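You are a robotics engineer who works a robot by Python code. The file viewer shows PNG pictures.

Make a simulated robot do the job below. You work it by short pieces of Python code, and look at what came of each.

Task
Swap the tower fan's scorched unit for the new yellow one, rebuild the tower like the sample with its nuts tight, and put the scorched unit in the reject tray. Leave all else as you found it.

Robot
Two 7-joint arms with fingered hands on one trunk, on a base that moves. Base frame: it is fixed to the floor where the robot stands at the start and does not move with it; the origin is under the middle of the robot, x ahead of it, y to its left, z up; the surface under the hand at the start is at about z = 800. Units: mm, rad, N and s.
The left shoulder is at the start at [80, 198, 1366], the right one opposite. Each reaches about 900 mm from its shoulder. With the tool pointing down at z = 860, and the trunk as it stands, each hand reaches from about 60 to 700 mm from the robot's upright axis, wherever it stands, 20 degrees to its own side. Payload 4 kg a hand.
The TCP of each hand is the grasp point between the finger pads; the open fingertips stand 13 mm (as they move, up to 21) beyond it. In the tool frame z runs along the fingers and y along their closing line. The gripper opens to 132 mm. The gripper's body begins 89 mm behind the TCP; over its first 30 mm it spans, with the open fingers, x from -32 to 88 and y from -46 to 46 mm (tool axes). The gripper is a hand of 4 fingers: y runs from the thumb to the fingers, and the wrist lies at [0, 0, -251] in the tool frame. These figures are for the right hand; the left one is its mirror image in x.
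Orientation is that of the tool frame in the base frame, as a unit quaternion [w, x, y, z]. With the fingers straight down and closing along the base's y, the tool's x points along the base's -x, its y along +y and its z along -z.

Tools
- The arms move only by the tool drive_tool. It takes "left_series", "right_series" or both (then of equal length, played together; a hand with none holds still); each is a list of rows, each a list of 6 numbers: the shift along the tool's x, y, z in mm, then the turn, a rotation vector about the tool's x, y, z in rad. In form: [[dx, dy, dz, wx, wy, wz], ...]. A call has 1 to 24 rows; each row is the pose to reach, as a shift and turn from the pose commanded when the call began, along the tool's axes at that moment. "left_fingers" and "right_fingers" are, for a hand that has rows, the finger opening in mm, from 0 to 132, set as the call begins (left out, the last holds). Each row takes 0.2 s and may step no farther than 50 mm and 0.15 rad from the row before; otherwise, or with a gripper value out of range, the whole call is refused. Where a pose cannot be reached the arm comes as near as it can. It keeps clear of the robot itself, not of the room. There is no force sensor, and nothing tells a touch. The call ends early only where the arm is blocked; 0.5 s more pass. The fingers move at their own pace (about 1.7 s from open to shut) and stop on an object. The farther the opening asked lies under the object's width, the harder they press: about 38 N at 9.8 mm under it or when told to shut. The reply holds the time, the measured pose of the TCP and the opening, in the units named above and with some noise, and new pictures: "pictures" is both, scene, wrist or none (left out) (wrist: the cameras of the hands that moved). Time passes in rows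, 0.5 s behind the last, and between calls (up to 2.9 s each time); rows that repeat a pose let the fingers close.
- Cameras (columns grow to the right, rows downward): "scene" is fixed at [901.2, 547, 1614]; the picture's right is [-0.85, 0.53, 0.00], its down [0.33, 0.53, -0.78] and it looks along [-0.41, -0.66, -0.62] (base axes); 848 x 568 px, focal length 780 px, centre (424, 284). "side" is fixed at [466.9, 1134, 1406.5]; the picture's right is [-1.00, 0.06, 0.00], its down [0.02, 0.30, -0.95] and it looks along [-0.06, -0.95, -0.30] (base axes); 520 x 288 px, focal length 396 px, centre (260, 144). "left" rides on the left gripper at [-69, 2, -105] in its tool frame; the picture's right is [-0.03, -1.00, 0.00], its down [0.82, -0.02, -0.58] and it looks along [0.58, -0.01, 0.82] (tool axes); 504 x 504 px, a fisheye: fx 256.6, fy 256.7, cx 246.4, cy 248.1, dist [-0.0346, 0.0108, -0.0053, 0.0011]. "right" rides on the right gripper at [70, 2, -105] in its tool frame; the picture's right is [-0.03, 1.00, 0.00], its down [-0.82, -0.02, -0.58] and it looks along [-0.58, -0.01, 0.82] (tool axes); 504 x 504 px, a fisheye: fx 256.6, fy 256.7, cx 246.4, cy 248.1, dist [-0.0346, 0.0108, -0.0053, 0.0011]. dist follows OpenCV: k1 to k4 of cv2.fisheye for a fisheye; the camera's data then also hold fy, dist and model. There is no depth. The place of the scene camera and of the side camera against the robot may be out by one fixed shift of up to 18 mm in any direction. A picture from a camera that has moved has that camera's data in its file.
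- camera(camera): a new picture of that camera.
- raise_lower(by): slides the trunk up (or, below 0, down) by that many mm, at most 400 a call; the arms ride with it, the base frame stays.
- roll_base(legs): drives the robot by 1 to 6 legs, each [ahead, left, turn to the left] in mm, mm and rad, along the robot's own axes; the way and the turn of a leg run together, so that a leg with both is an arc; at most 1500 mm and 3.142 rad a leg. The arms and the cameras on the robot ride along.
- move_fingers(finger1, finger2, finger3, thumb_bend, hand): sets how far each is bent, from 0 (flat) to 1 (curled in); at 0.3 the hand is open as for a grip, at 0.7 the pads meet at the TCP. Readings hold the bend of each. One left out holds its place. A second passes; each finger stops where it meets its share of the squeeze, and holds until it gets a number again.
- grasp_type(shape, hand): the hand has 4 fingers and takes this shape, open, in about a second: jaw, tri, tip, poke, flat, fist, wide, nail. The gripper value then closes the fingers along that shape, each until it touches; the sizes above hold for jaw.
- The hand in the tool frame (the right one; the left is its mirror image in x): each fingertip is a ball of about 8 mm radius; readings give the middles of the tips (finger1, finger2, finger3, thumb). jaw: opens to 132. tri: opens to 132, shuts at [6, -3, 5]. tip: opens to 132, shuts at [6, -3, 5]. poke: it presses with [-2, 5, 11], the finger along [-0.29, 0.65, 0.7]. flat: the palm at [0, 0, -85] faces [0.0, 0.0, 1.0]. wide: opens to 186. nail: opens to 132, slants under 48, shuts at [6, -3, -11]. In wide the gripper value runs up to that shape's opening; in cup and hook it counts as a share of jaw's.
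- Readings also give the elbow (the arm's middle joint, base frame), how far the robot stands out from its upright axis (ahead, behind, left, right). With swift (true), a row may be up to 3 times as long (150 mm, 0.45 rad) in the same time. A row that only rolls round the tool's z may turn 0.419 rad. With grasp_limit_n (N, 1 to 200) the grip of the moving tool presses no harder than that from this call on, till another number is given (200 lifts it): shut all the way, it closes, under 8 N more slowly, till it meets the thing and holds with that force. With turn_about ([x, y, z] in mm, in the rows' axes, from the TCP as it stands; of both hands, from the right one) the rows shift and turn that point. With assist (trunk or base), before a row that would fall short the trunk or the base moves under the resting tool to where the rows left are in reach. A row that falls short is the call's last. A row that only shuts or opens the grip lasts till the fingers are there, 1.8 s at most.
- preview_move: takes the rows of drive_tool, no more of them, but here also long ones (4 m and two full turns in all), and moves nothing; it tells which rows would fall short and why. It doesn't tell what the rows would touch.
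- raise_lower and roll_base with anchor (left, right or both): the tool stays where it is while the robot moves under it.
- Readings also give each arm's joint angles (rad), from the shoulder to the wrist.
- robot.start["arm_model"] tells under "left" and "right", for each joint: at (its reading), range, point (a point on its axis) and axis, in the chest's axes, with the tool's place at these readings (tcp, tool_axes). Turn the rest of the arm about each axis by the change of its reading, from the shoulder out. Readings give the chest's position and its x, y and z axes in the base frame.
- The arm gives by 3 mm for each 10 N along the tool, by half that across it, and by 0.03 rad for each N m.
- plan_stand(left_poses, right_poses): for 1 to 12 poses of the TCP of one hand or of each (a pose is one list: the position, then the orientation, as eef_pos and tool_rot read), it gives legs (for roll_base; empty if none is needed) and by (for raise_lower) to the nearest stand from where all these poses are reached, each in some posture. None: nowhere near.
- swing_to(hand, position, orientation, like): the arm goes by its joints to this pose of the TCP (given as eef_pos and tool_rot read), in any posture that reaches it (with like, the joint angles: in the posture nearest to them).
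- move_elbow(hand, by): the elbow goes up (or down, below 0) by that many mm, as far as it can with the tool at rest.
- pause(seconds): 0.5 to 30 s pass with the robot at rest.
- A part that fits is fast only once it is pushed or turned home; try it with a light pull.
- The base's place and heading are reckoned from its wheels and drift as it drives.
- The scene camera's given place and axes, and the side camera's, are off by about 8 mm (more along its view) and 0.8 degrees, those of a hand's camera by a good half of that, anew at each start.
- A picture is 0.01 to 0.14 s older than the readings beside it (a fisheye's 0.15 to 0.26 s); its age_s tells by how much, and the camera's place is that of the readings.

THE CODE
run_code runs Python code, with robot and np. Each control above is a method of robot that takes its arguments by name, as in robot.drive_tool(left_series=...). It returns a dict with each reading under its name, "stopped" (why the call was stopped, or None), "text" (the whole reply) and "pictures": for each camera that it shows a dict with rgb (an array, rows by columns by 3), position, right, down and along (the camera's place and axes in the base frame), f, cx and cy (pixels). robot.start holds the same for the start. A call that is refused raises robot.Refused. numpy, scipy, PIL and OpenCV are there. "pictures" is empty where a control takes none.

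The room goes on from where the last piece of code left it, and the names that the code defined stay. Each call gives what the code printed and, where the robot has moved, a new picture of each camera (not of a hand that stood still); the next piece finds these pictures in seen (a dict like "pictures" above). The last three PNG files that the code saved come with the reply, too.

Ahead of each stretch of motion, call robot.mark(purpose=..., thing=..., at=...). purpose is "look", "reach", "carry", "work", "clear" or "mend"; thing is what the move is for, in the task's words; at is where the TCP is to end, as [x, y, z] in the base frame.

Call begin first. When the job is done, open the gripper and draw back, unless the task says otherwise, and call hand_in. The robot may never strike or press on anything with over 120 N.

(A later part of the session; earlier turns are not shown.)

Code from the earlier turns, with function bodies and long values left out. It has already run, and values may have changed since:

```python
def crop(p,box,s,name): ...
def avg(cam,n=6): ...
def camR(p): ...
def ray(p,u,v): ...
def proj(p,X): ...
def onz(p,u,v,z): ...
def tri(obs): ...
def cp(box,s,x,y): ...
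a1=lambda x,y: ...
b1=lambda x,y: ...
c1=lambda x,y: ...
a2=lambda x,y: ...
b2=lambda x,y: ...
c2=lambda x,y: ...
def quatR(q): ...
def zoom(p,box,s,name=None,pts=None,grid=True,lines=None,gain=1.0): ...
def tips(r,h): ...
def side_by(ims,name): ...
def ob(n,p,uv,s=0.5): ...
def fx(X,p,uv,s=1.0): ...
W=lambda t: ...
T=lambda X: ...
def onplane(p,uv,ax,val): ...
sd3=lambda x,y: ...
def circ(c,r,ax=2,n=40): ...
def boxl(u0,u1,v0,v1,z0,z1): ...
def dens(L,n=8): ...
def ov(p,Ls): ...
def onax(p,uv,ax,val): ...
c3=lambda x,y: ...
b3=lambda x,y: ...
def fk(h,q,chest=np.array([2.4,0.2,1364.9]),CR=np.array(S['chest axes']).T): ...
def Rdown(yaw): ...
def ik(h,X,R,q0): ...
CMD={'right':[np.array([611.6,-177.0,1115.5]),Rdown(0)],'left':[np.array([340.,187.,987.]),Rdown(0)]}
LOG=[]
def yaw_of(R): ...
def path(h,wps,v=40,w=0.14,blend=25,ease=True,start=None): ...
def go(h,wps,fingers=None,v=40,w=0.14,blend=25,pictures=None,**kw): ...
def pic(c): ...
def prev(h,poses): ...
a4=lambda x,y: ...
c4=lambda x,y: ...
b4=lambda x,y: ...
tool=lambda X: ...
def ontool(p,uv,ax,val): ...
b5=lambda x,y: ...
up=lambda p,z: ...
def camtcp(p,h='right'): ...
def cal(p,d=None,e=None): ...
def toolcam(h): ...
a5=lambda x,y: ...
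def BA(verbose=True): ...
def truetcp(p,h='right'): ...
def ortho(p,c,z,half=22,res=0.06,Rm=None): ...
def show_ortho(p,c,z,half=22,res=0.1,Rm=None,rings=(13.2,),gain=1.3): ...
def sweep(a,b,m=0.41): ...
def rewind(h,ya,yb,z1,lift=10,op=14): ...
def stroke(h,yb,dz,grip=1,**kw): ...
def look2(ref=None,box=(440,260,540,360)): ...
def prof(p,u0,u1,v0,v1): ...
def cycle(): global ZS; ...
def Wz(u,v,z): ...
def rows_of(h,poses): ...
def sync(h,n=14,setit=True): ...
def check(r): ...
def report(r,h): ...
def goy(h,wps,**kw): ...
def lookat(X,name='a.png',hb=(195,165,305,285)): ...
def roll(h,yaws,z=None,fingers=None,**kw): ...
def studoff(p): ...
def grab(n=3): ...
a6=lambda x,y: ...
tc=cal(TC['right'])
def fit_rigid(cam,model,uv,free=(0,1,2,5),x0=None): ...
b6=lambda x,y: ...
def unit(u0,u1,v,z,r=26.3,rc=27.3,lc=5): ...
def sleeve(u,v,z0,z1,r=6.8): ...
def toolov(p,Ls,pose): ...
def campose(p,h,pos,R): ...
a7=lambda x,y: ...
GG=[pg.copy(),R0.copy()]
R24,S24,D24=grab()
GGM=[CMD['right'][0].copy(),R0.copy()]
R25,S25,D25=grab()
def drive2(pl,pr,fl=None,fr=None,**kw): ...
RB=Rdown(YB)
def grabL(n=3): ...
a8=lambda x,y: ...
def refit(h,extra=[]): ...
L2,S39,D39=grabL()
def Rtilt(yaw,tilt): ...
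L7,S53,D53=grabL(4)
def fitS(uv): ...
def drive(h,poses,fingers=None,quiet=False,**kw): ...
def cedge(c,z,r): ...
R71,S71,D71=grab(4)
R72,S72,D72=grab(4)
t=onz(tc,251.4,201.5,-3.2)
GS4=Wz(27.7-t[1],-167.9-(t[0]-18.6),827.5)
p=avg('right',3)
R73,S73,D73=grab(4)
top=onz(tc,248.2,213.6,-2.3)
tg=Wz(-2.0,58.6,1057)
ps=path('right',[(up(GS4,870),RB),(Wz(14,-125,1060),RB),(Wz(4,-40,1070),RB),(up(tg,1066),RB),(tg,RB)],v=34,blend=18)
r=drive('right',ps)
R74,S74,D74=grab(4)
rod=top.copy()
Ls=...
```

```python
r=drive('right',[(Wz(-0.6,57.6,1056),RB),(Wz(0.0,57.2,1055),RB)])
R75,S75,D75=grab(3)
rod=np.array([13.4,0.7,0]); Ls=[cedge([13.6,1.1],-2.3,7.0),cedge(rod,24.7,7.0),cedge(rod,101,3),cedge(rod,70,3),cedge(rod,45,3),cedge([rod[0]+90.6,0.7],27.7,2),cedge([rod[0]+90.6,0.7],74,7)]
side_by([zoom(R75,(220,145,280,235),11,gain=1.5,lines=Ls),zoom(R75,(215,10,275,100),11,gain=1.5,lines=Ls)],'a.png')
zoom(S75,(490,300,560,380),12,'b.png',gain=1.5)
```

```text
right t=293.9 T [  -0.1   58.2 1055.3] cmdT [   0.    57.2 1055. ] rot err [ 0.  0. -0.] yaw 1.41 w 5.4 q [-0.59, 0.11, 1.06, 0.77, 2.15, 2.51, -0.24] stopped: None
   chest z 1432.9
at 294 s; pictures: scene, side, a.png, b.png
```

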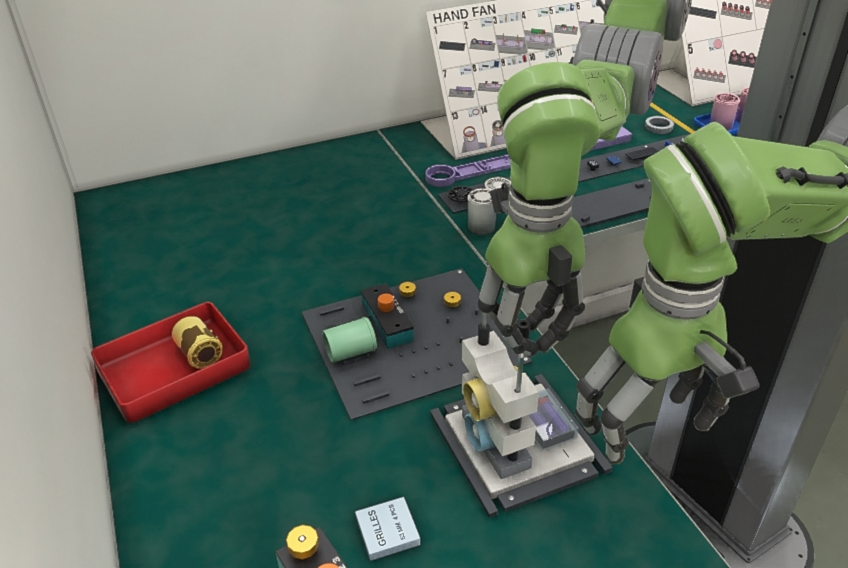

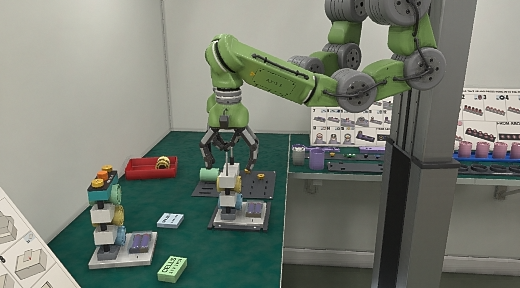

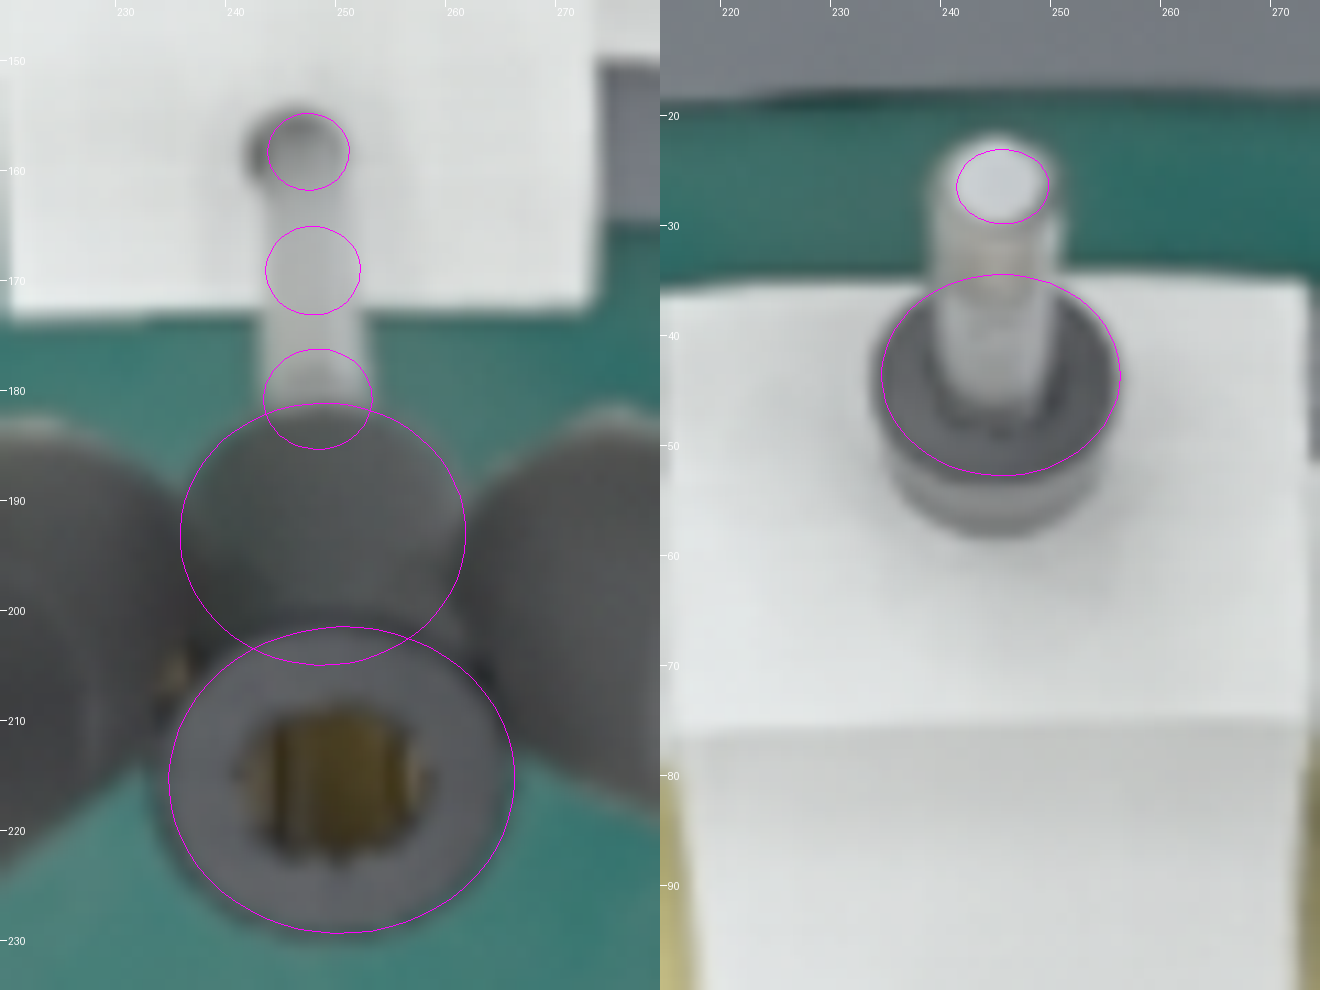

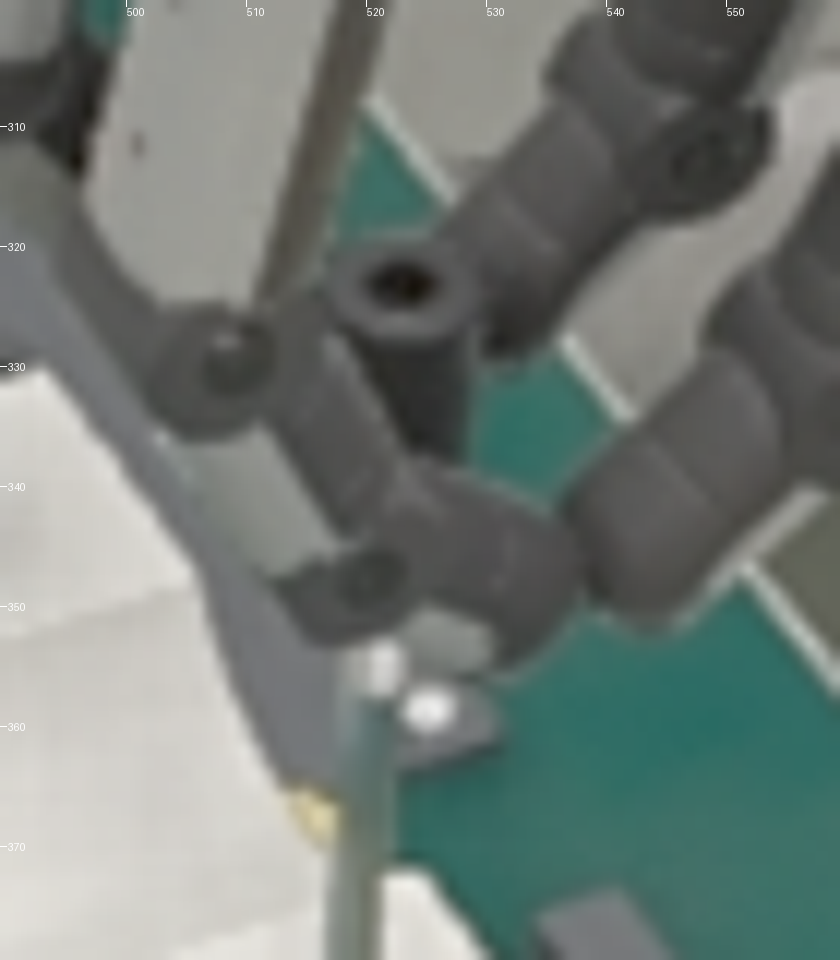

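```python
r=drive('right',[(Wz(0.1,57.3,z),RB) for z in (1053.5,1051,1048,1044,1040)])
R76,S76,D76=grab(3)
side_by([zoom(R76,(220,145,280,235),11,gain=1.5,lines=Ls[:2]),zoom(S76,(490,300,560,380),12,gain=1.5)],'a.png')
```

```text
right t=295.4 T [  -0.4   56.6 1039.9] cmdT [   0.1   57.3 1040. ] rot err [ 0.  3. -0.] yaw 1.41 w 6.6 q [-0.59, 0.1, 1.01, 0.8, 2.19, 2.46, -0.21] stopped: None
   chest z 1432.9
at 295 s; pictures: scene, right, side, a.png
```

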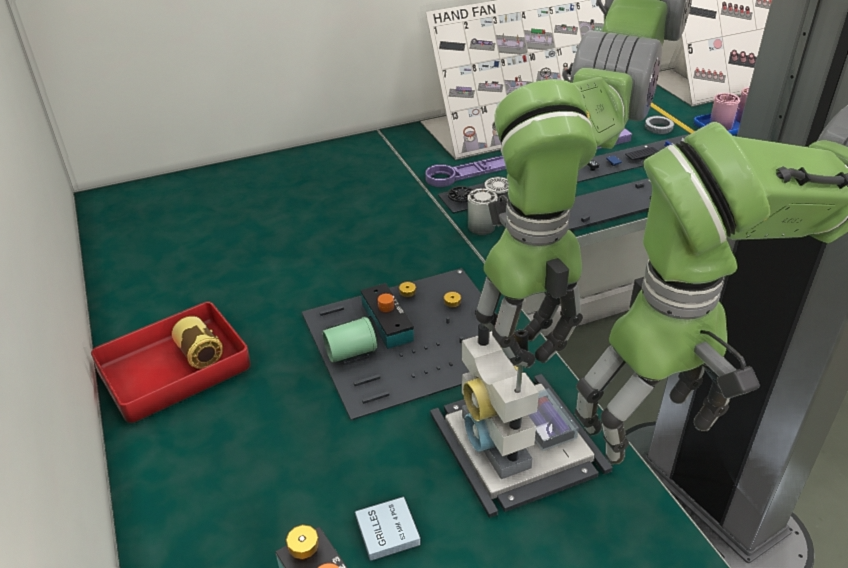

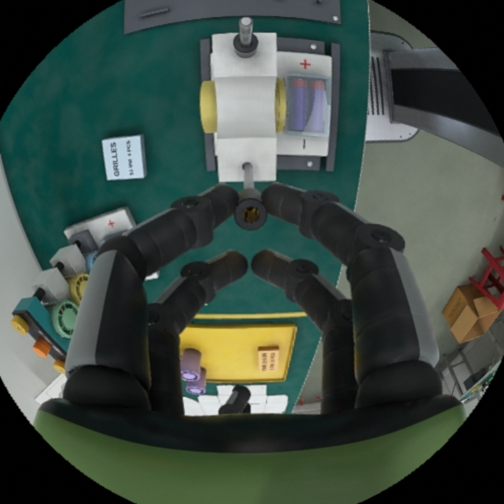

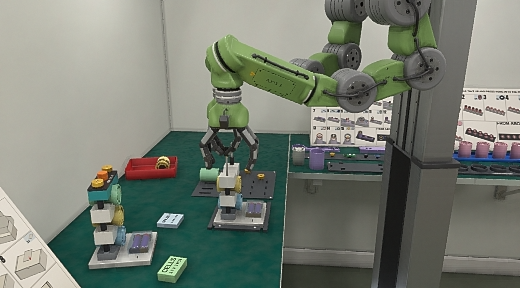

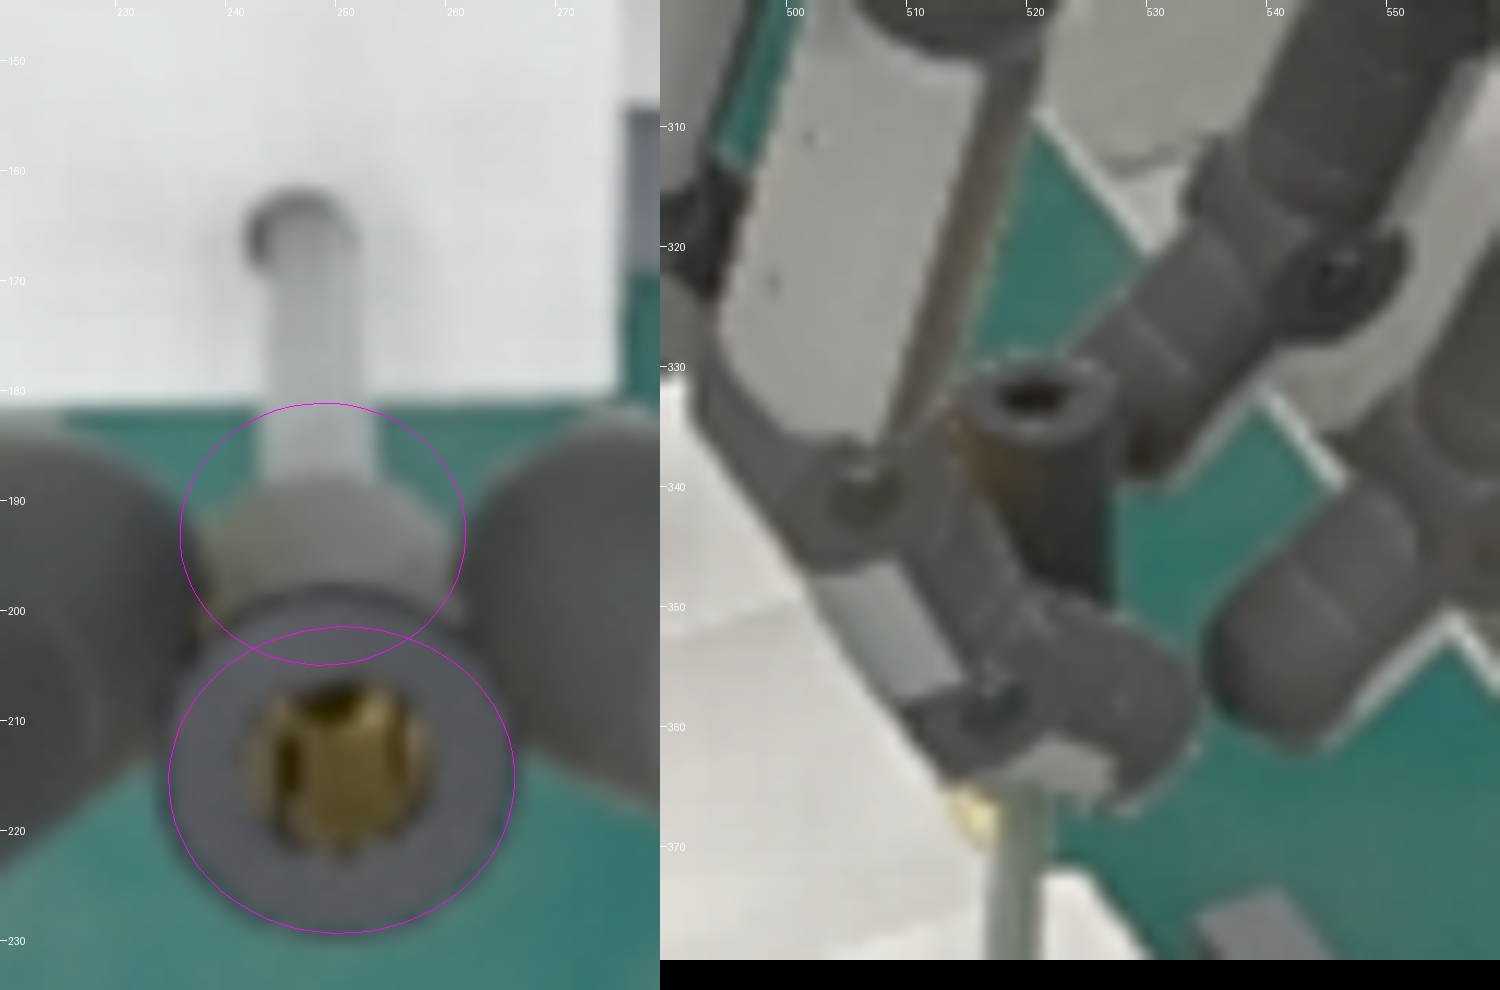

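```python
print('rod base',onz(tc,247.6,166.6,86),'before',onz(tc,247.2,158.6,101))
print('top',onz(tc,250.2,213.6,-2.3))
rod=onz(tc,247.6,166.6,86)
Ls=[cedge([rod[0]+90.6,0.7],12.7,2),cedge([rod[0]+90.6,0.7],59,7),cedge(rod,86,3),cedge(rod,24.7,7),cedge(rod,12.7,2)]
side_by([zoom(R76,(220,145,280,235),11,gain=1.5,lines=Ls),zoom(R76,(215,5,275,95),11,gain=1.5,lines=Ls)],'a.png')
print(r['right_fingertips'])
```

```text
rod base [10.6  0.6 86. ] before [ 13.2   0.4 101. ]
top [14.7  0.9 -2.3]
[[18.2, 12.9, 5.5], [-18.1, 8.3, 5.3], [-17.6, -8.9, 3.7], [18.9, -12.5, 4.4]]
at 295 s; pictures: a.png
```

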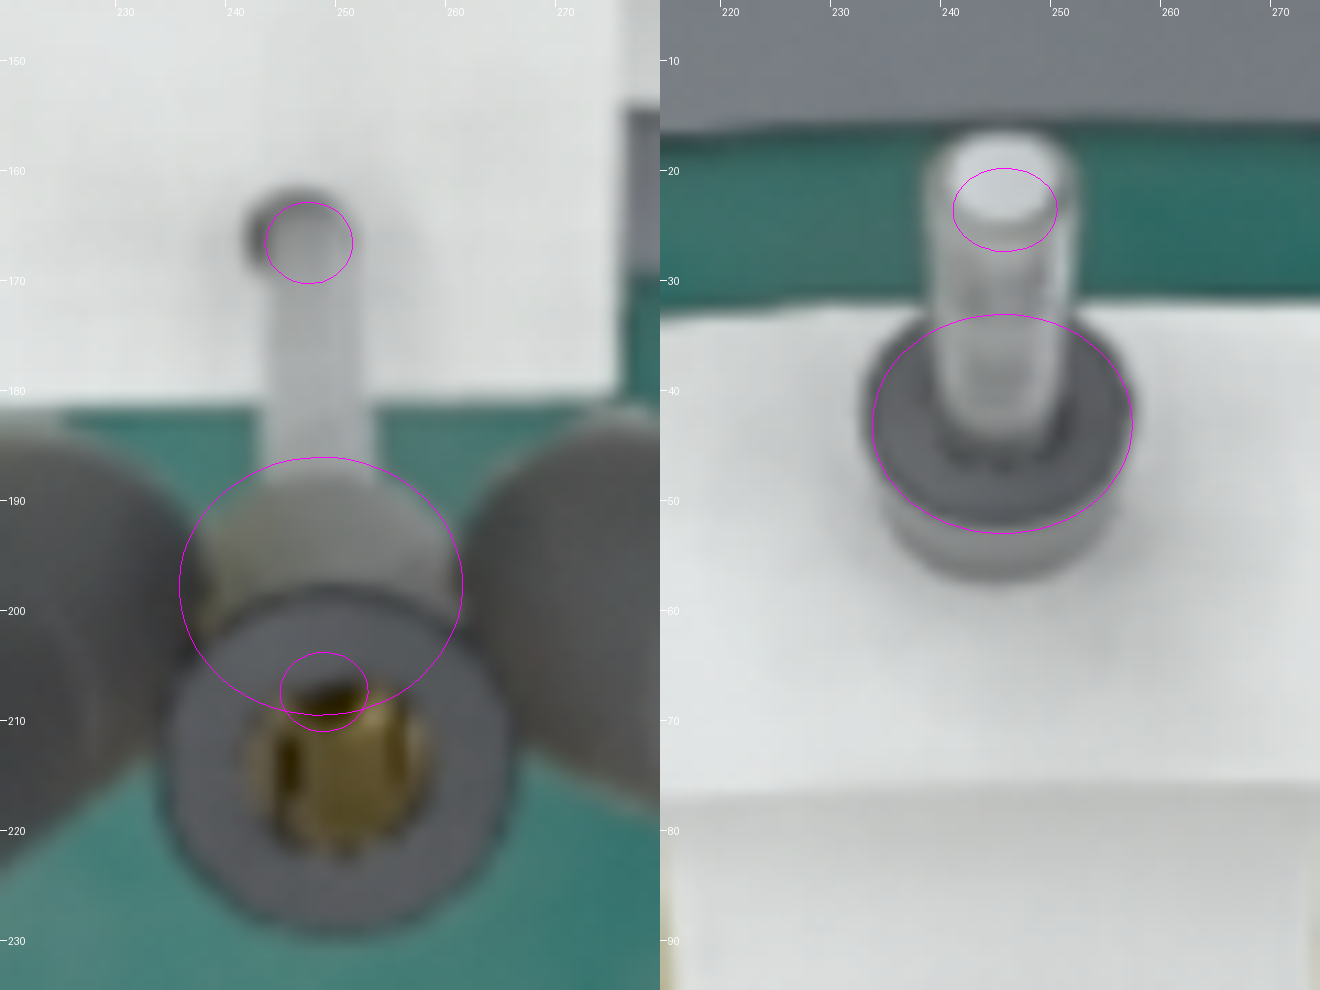

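```python
r=drive('right',[(Wz(0,v,z),RB) for v,z in ((58.6,1039),(59.2,1035),(59.2,1027),(59.2,1015),(59.2,1002),(59.2,991),(59.2,984),(59.2,981),(59.2,980))])
R77,S77,D77=grab(3)
side_by([zoom(R77,(205,160,295,270),9,gain=1.5),zoom(S77,(485,330,555,410),12,gain=1.5)],'a.png')
```

```text
right t=297.6 T [ -0.5  57.8 979.9] cmdT [  0.   59.2 980. ] rot err [ 0.  0. -0.] yaw 1.41 w 5.7 q [-0.59, 0.13, 0.81, 0.86, 2.33, 2.26, -0.06] stopped: None
   chest z 1432.9
at 298 s; pictures: scene, right, side, a.png
```

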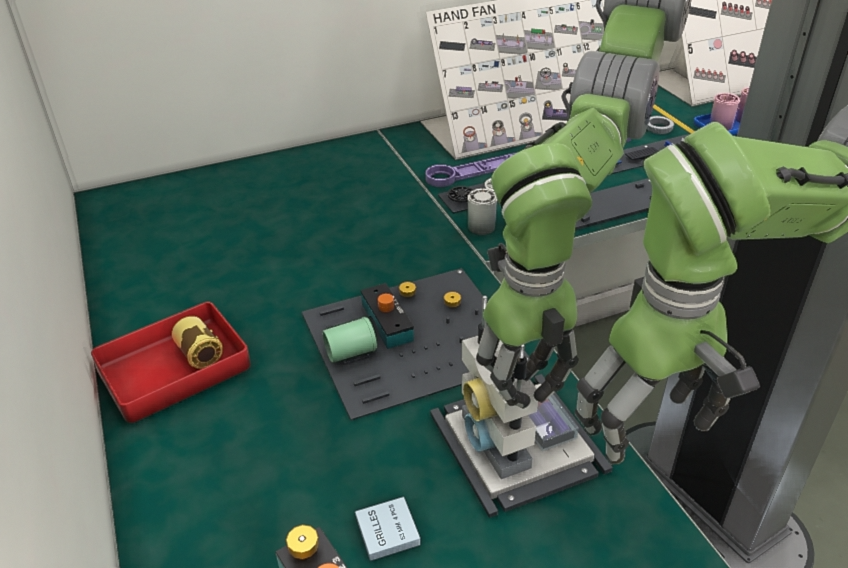

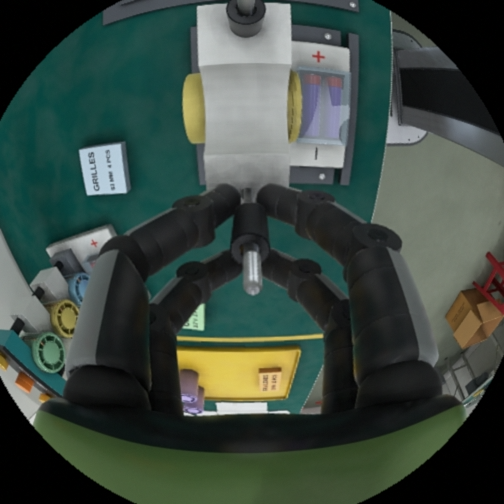

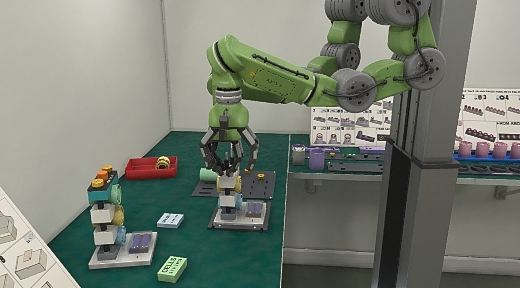

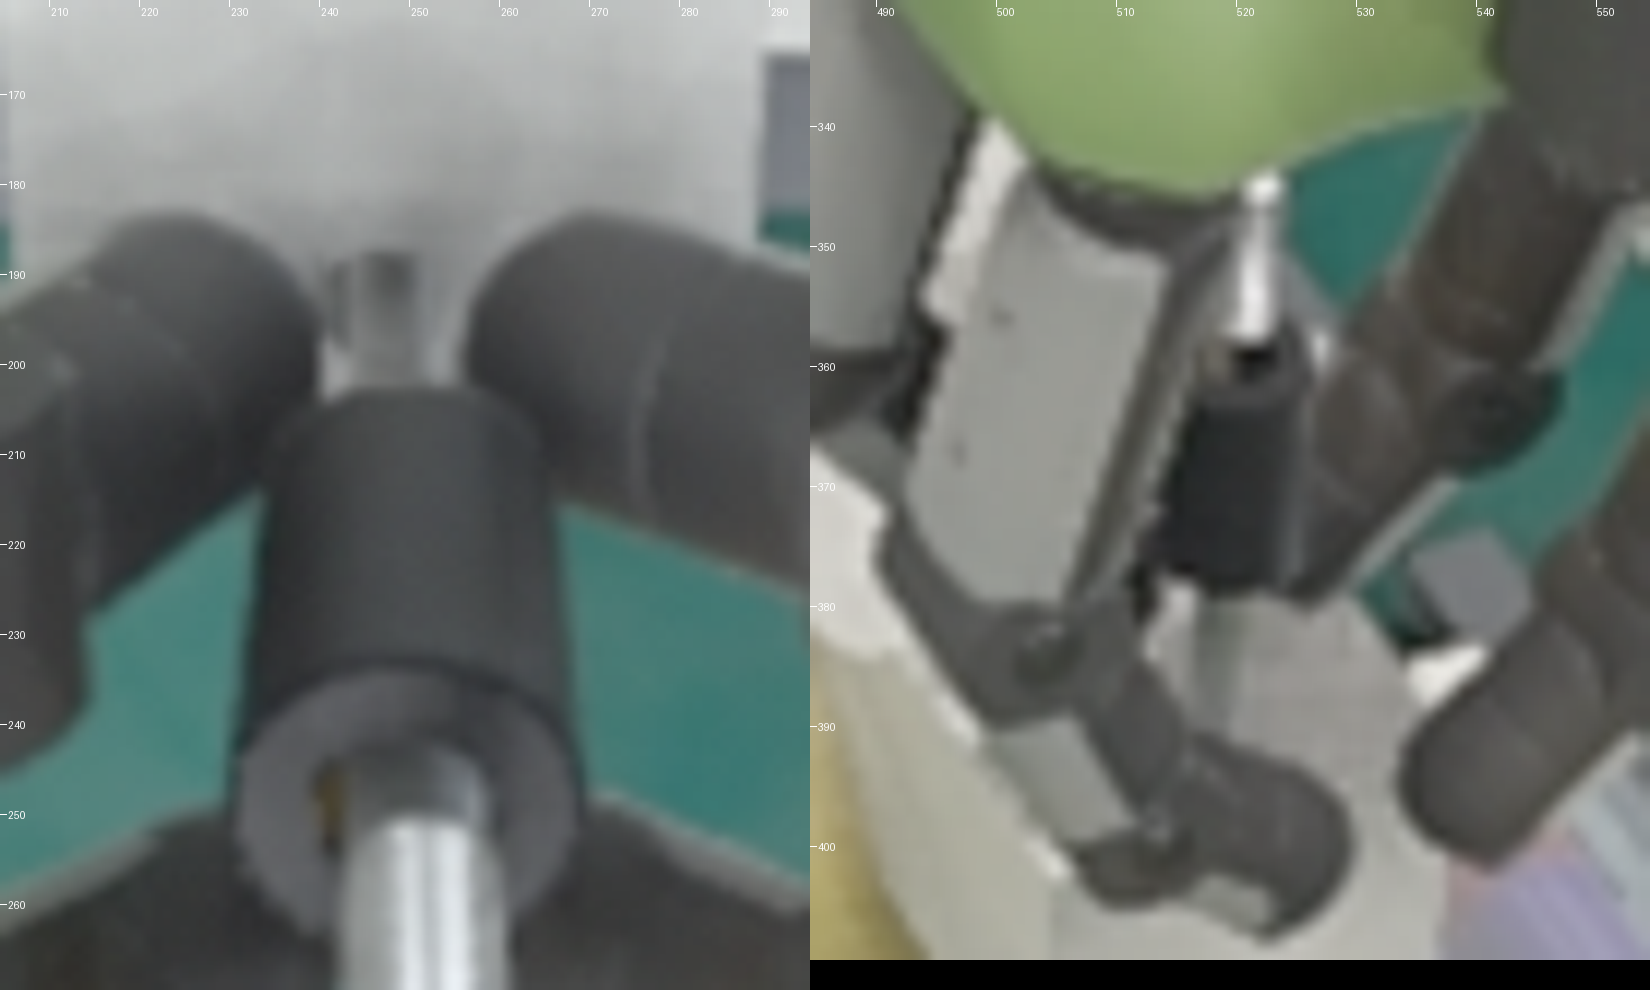

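```python
print(T(GGM[0]) if isinstance(GGM,list) else T(GGM), T(GG[0]) if isinstance(GG,list) else T(GG))
r=drive('right',[(Wz(0,59.6,z),RB) for z in (975,971)])
robot.mark(purpose='clear',thing='sleeve',at=Wz(0,59.6,1050).tolist())
p0=CMD['right'][0]
r=drive('right',[(p0,RB),(up(p0,974),RB),(up(p0,995),RB),(up(p0,1025),RB),(Wz(4,55,1050),RB)],fingers=84)
R78,S78,D78=grab(3)
side_by([zoom(R78,(195,90,305,230),7,gain=1.5),zoom(S78,(455,310,555,430),8,gain=1.5)],'a.png')
```

```text
[ 115.  -250.2  844. ] [  0.2  -2.2 983. ]
right t=298.3 T [ -0.2  58.8 970.3] cmdT [ -0.   59.6 971. ] rot err [0. 0. 1.] yaw 1.42 w 5.7 q [-0.59, 0.14, 0.78, 0.86, 2.35, 2.23, -0.04] stopped: None
   chest z 1432.9
right t=300.7 T [   4.    55.5 1049.2] cmdT [   4.   55. 1050.] rot err [ 3. -0. -0.] yaw 1.41 w 82.0 q [-0.58, 0.12, 1.02, 0.79, 2.16, 2.5, -0.24] stopped: None
   chest z 1432.9
at 301 s; pictures: scene, right, side, a.png
```

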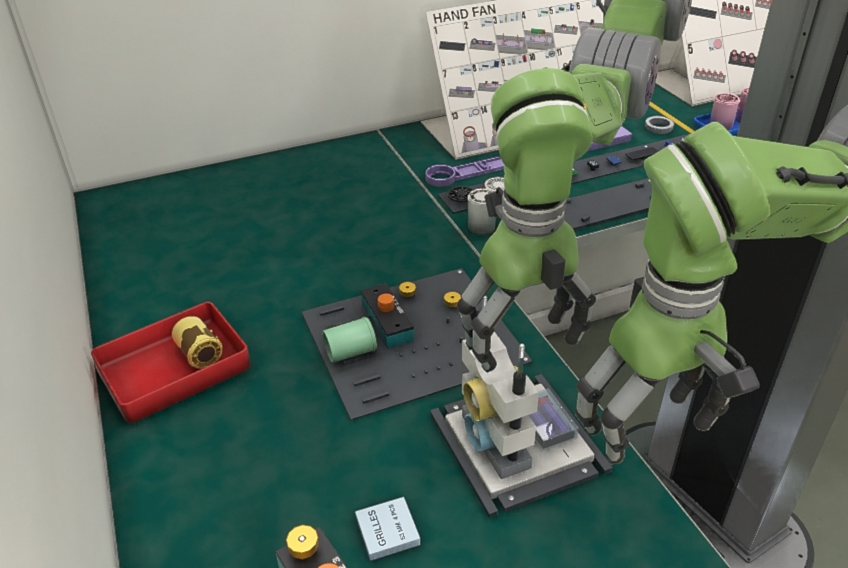

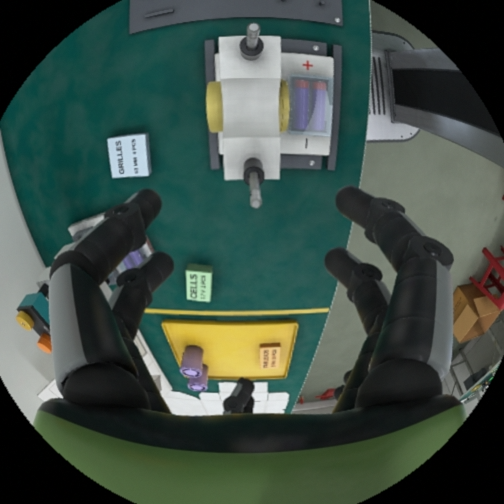

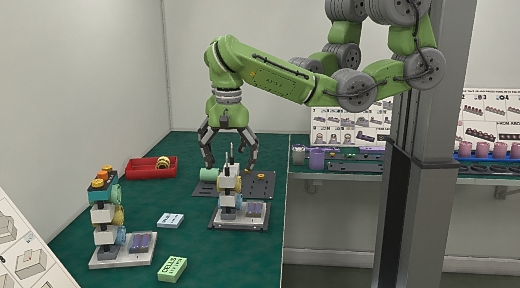

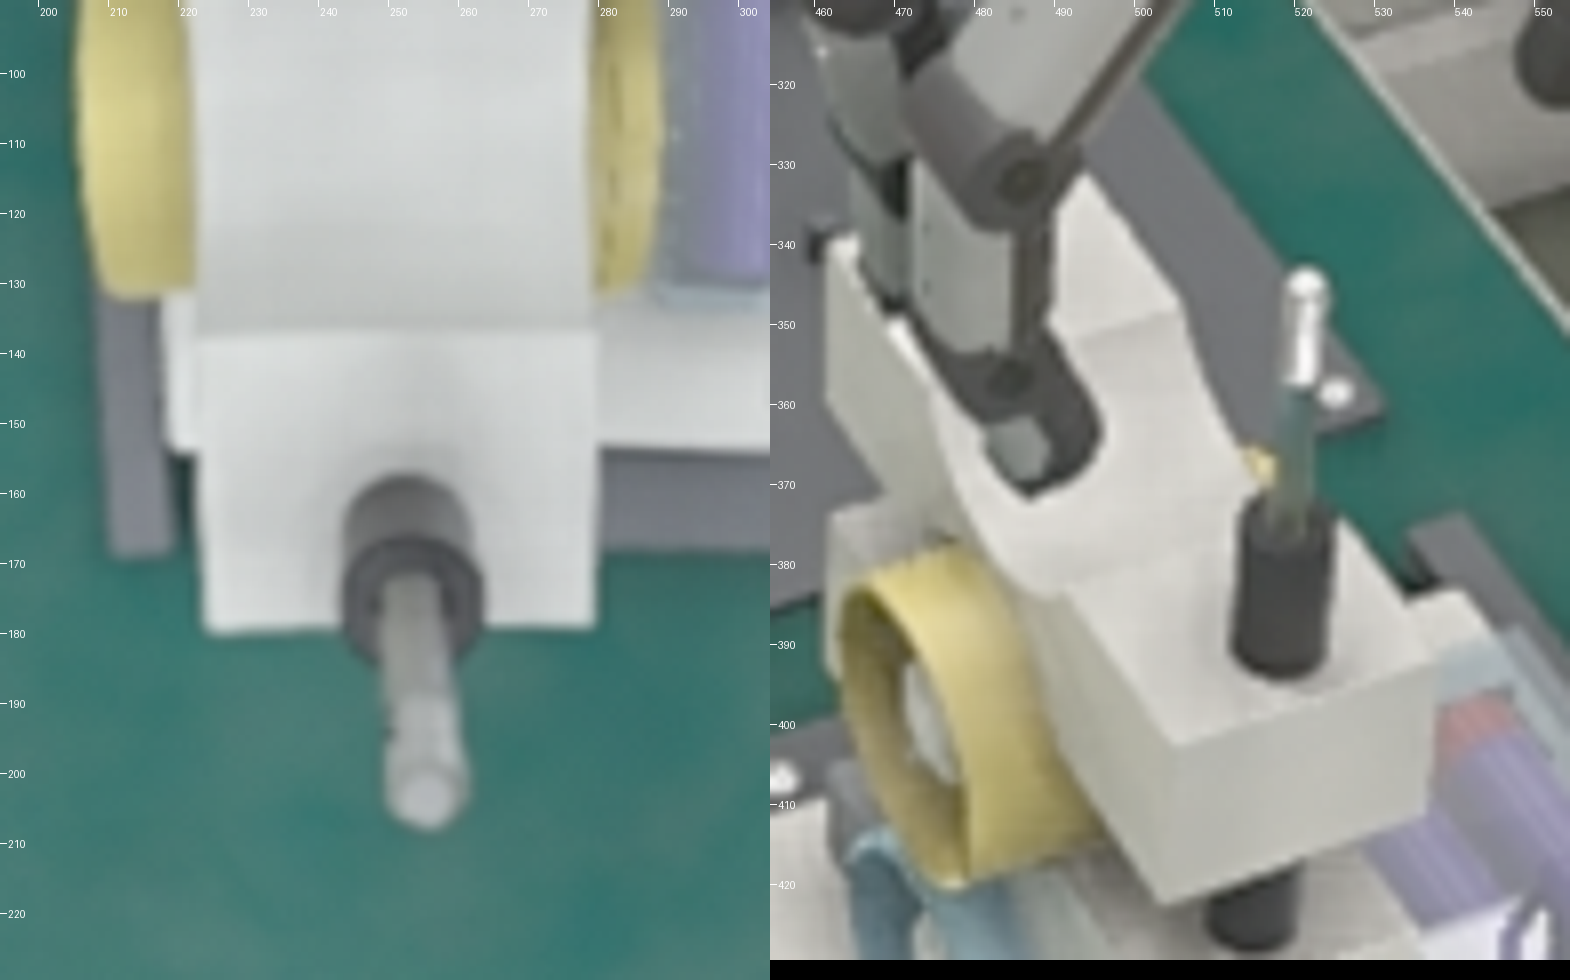

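```python
side_by([zoom(S39,(455,370,500,460),11,gain=1.3),zoom(S53,(455,370,500,460),11,gain=1.3),zoom(S71,(455,370,500,460),11,gain=1.3)],'a.png')
zoom(R78,(195,60,305,150),9,'b.png',gain=1.2)
for nm,(u,v,z) in {'open end':(205.3,106,24+91),'grille end':(289.3,105,115),'saddle L':(221.5,106,107),'saddle R':(278.6,105,107),'rod':(254.7,204,22)}.items(): print(nm,onz(tc,u,v,z))
```

```text
open end [ 58.2 -33.2 115. ]
grille end [ 57.9  36.1 115. ]
saddle L [ 57.6 -19.1 107. ]
saddle R [ 57.9  26.1 107. ]
rod [ 8.2  3.7 22. ]
at 301 s; pictures: a.png, b.png
```

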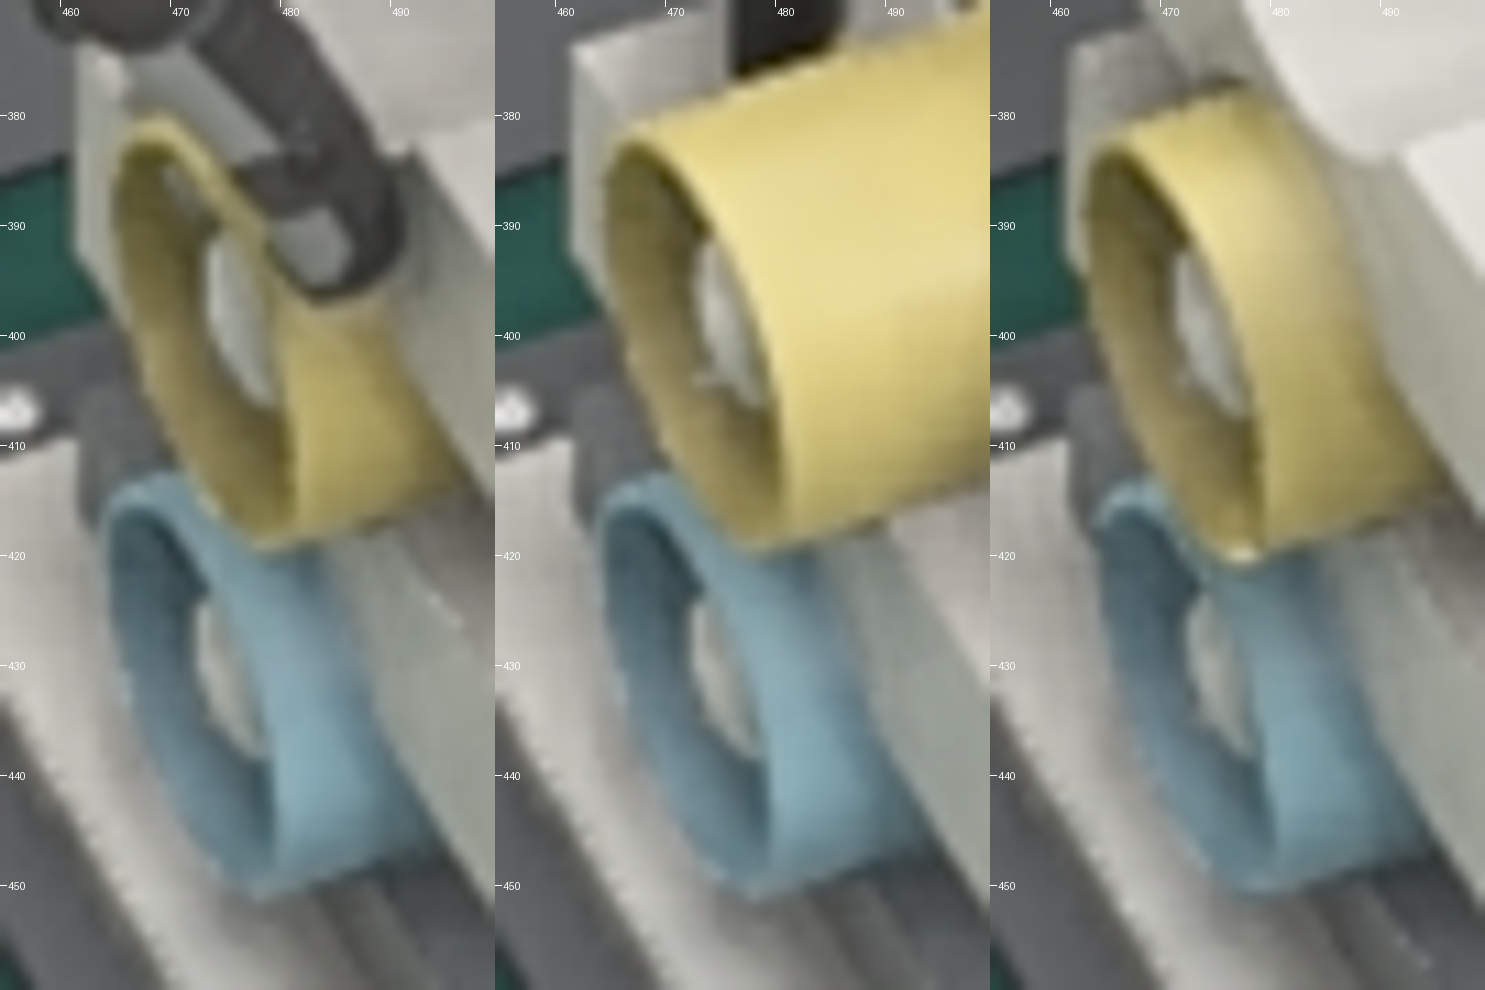

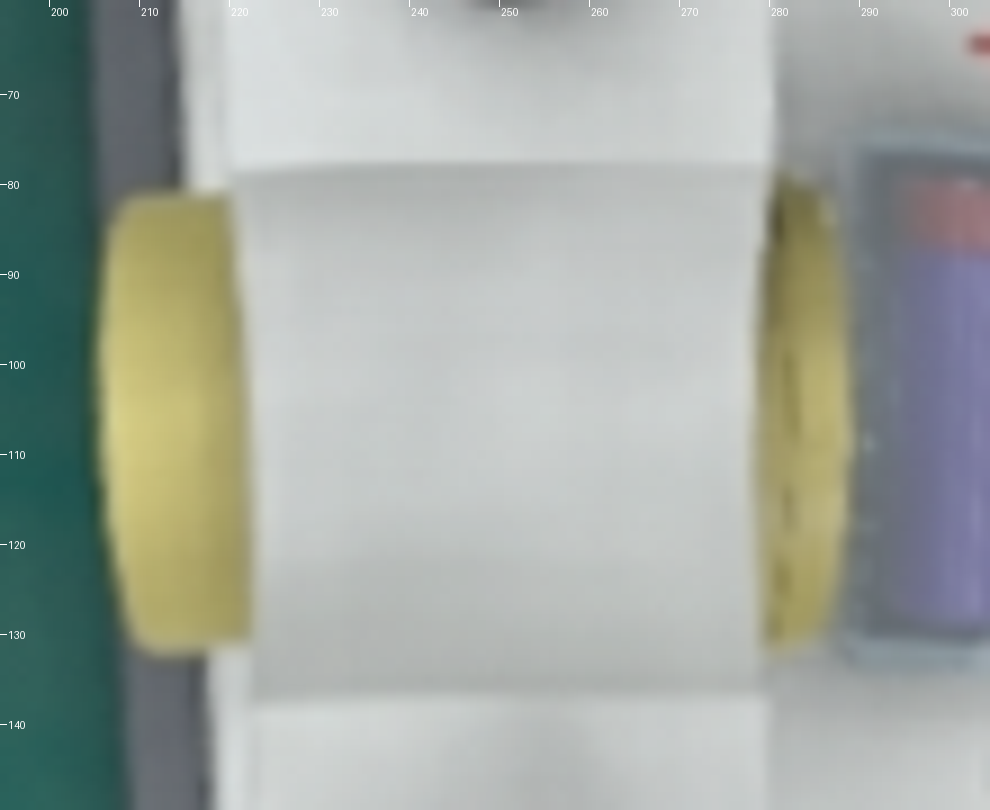

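```python
GG2=Wz(115,-250.2,845)
robot.mark(purpose='reach',thing='green unit',at=GG2.tolist())
ps=path('right',[(Wz(55,-50,1058),RB),(up(GG2,935),RB),(up(GG2,880),RB)],v=42,blend=22); print([T(p[0]).round(0).tolist() for p in ps])
r=drive('right',ps,fingers=79)
R79,S79,D79=grab(3)
side_by([zoom(R79,(160,120,340,300),5,gain=1.5),zoom(R25,(160,120,340,300),5,gain=1.5)],'a.png')
print([ (T(c[0]).round(1).tolist(),r_['right_grip_width']) for h,c,r_ in LOG if h=='right' and abs(T(c[0])[1]+250)<5 and T(c[0])[0]>100])
```

```text
[[13.0, 37.0, 1051.0], [29.0, 2.0, 1054.0], [46.0, -32.0, 1057.0], [60.0, -66.0, 1048.0], [70.0, -99.0, 1028.0], [79.0, -131.0, 1008.0], [89.0, -163.0, 989.0], [98.0, -195.0, 969.0], [108.0, -228.0, 949.0], [115.0, -249.0, 922.0], [115.0, -250.0, 894.0], [115.0, -250.0, 880.0]]
right t=304.2 T [ 114.8 -250.5  877.4] cmdT [ 115.  -250.2  880. ] rot err [ 0.  0. -0.] yaw 1.41 w 77.9 q [0.11, 0.13, 0.67, 0.74, 2.55, 1.87, -0.55] stopped: None
   chest z 1433.2
[([115.0, -250.2, 856.0], 62.5), ([115.0, -250.2, 844.0], 62.7), ([115.0, -250.2, 895.0], 76.5), ([115.0, -250.2, 880.0], 77.9)]
at 304 s; pictures: scene, right, side, a.png
```

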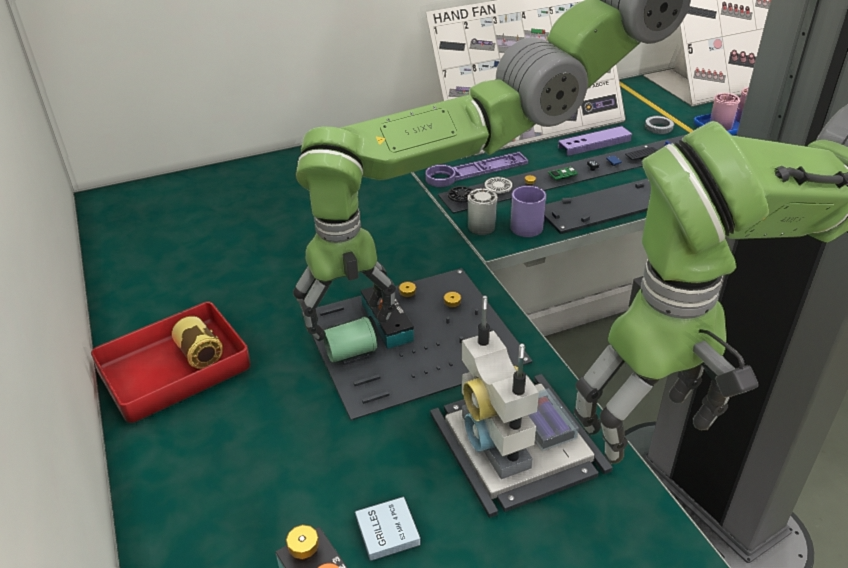

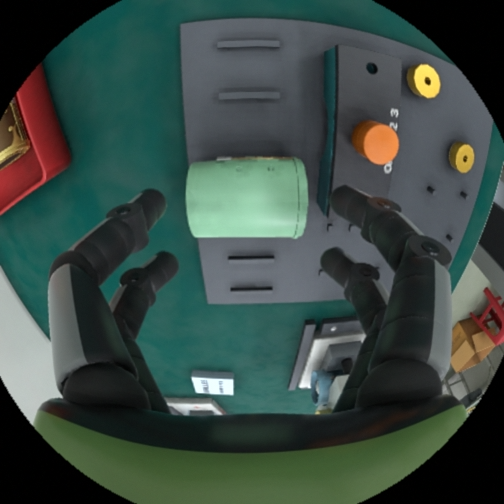

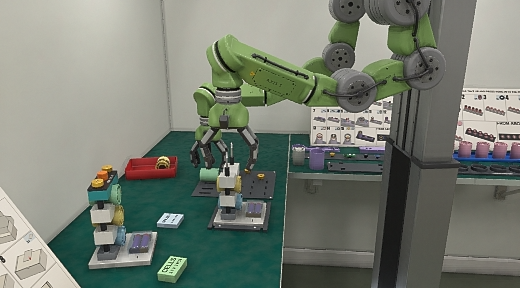

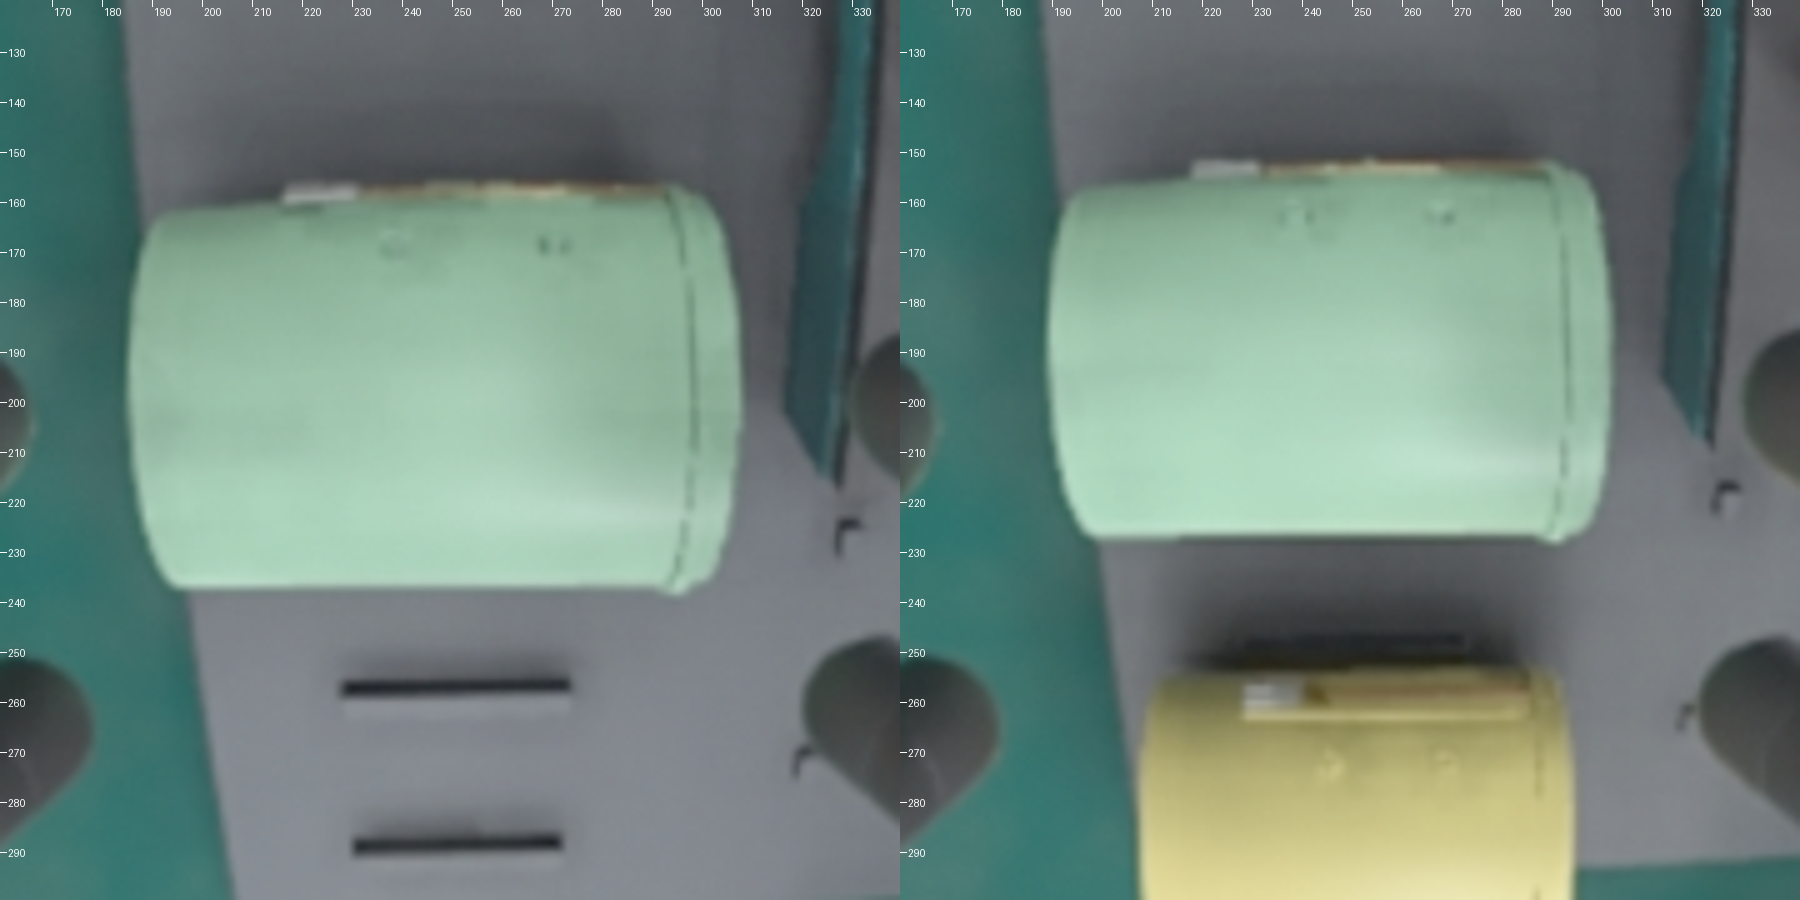

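```python
GG2=Wz(115.3,-250.2,846)
r=drive('right',[(up(GG2,z),RB) for z in (872,859,849.5,846)])
p=avg('right',3); p['cam']='right'
side_by([zoom(p,(130,150,370,320),3.7,gain=1.5),zoom(R24,(130,150,370,320),3.7,gain=1.5)],'a.png')
print(r['right_fingertips'])
```

```text
right t=305.4 T [ 115.8 -250.1  846.6] cmdT [ 115.3 -250.2  846. ] rot err [ 0.  3. -0.] yaw 1.41 w 77.9 q [0.11, 0.19, 0.56, 0.7, 2.61, 1.75, -0.49] stopped: None
   chest z 1433.2
[[17.9, 47.9, 5.1], [-18.5, 46.7, 5.2], [-18.3, -47.2, 4.6], [19.1, -47.0, 4.8]]
at 305 s; pictures: scene, right, side, a.png
```

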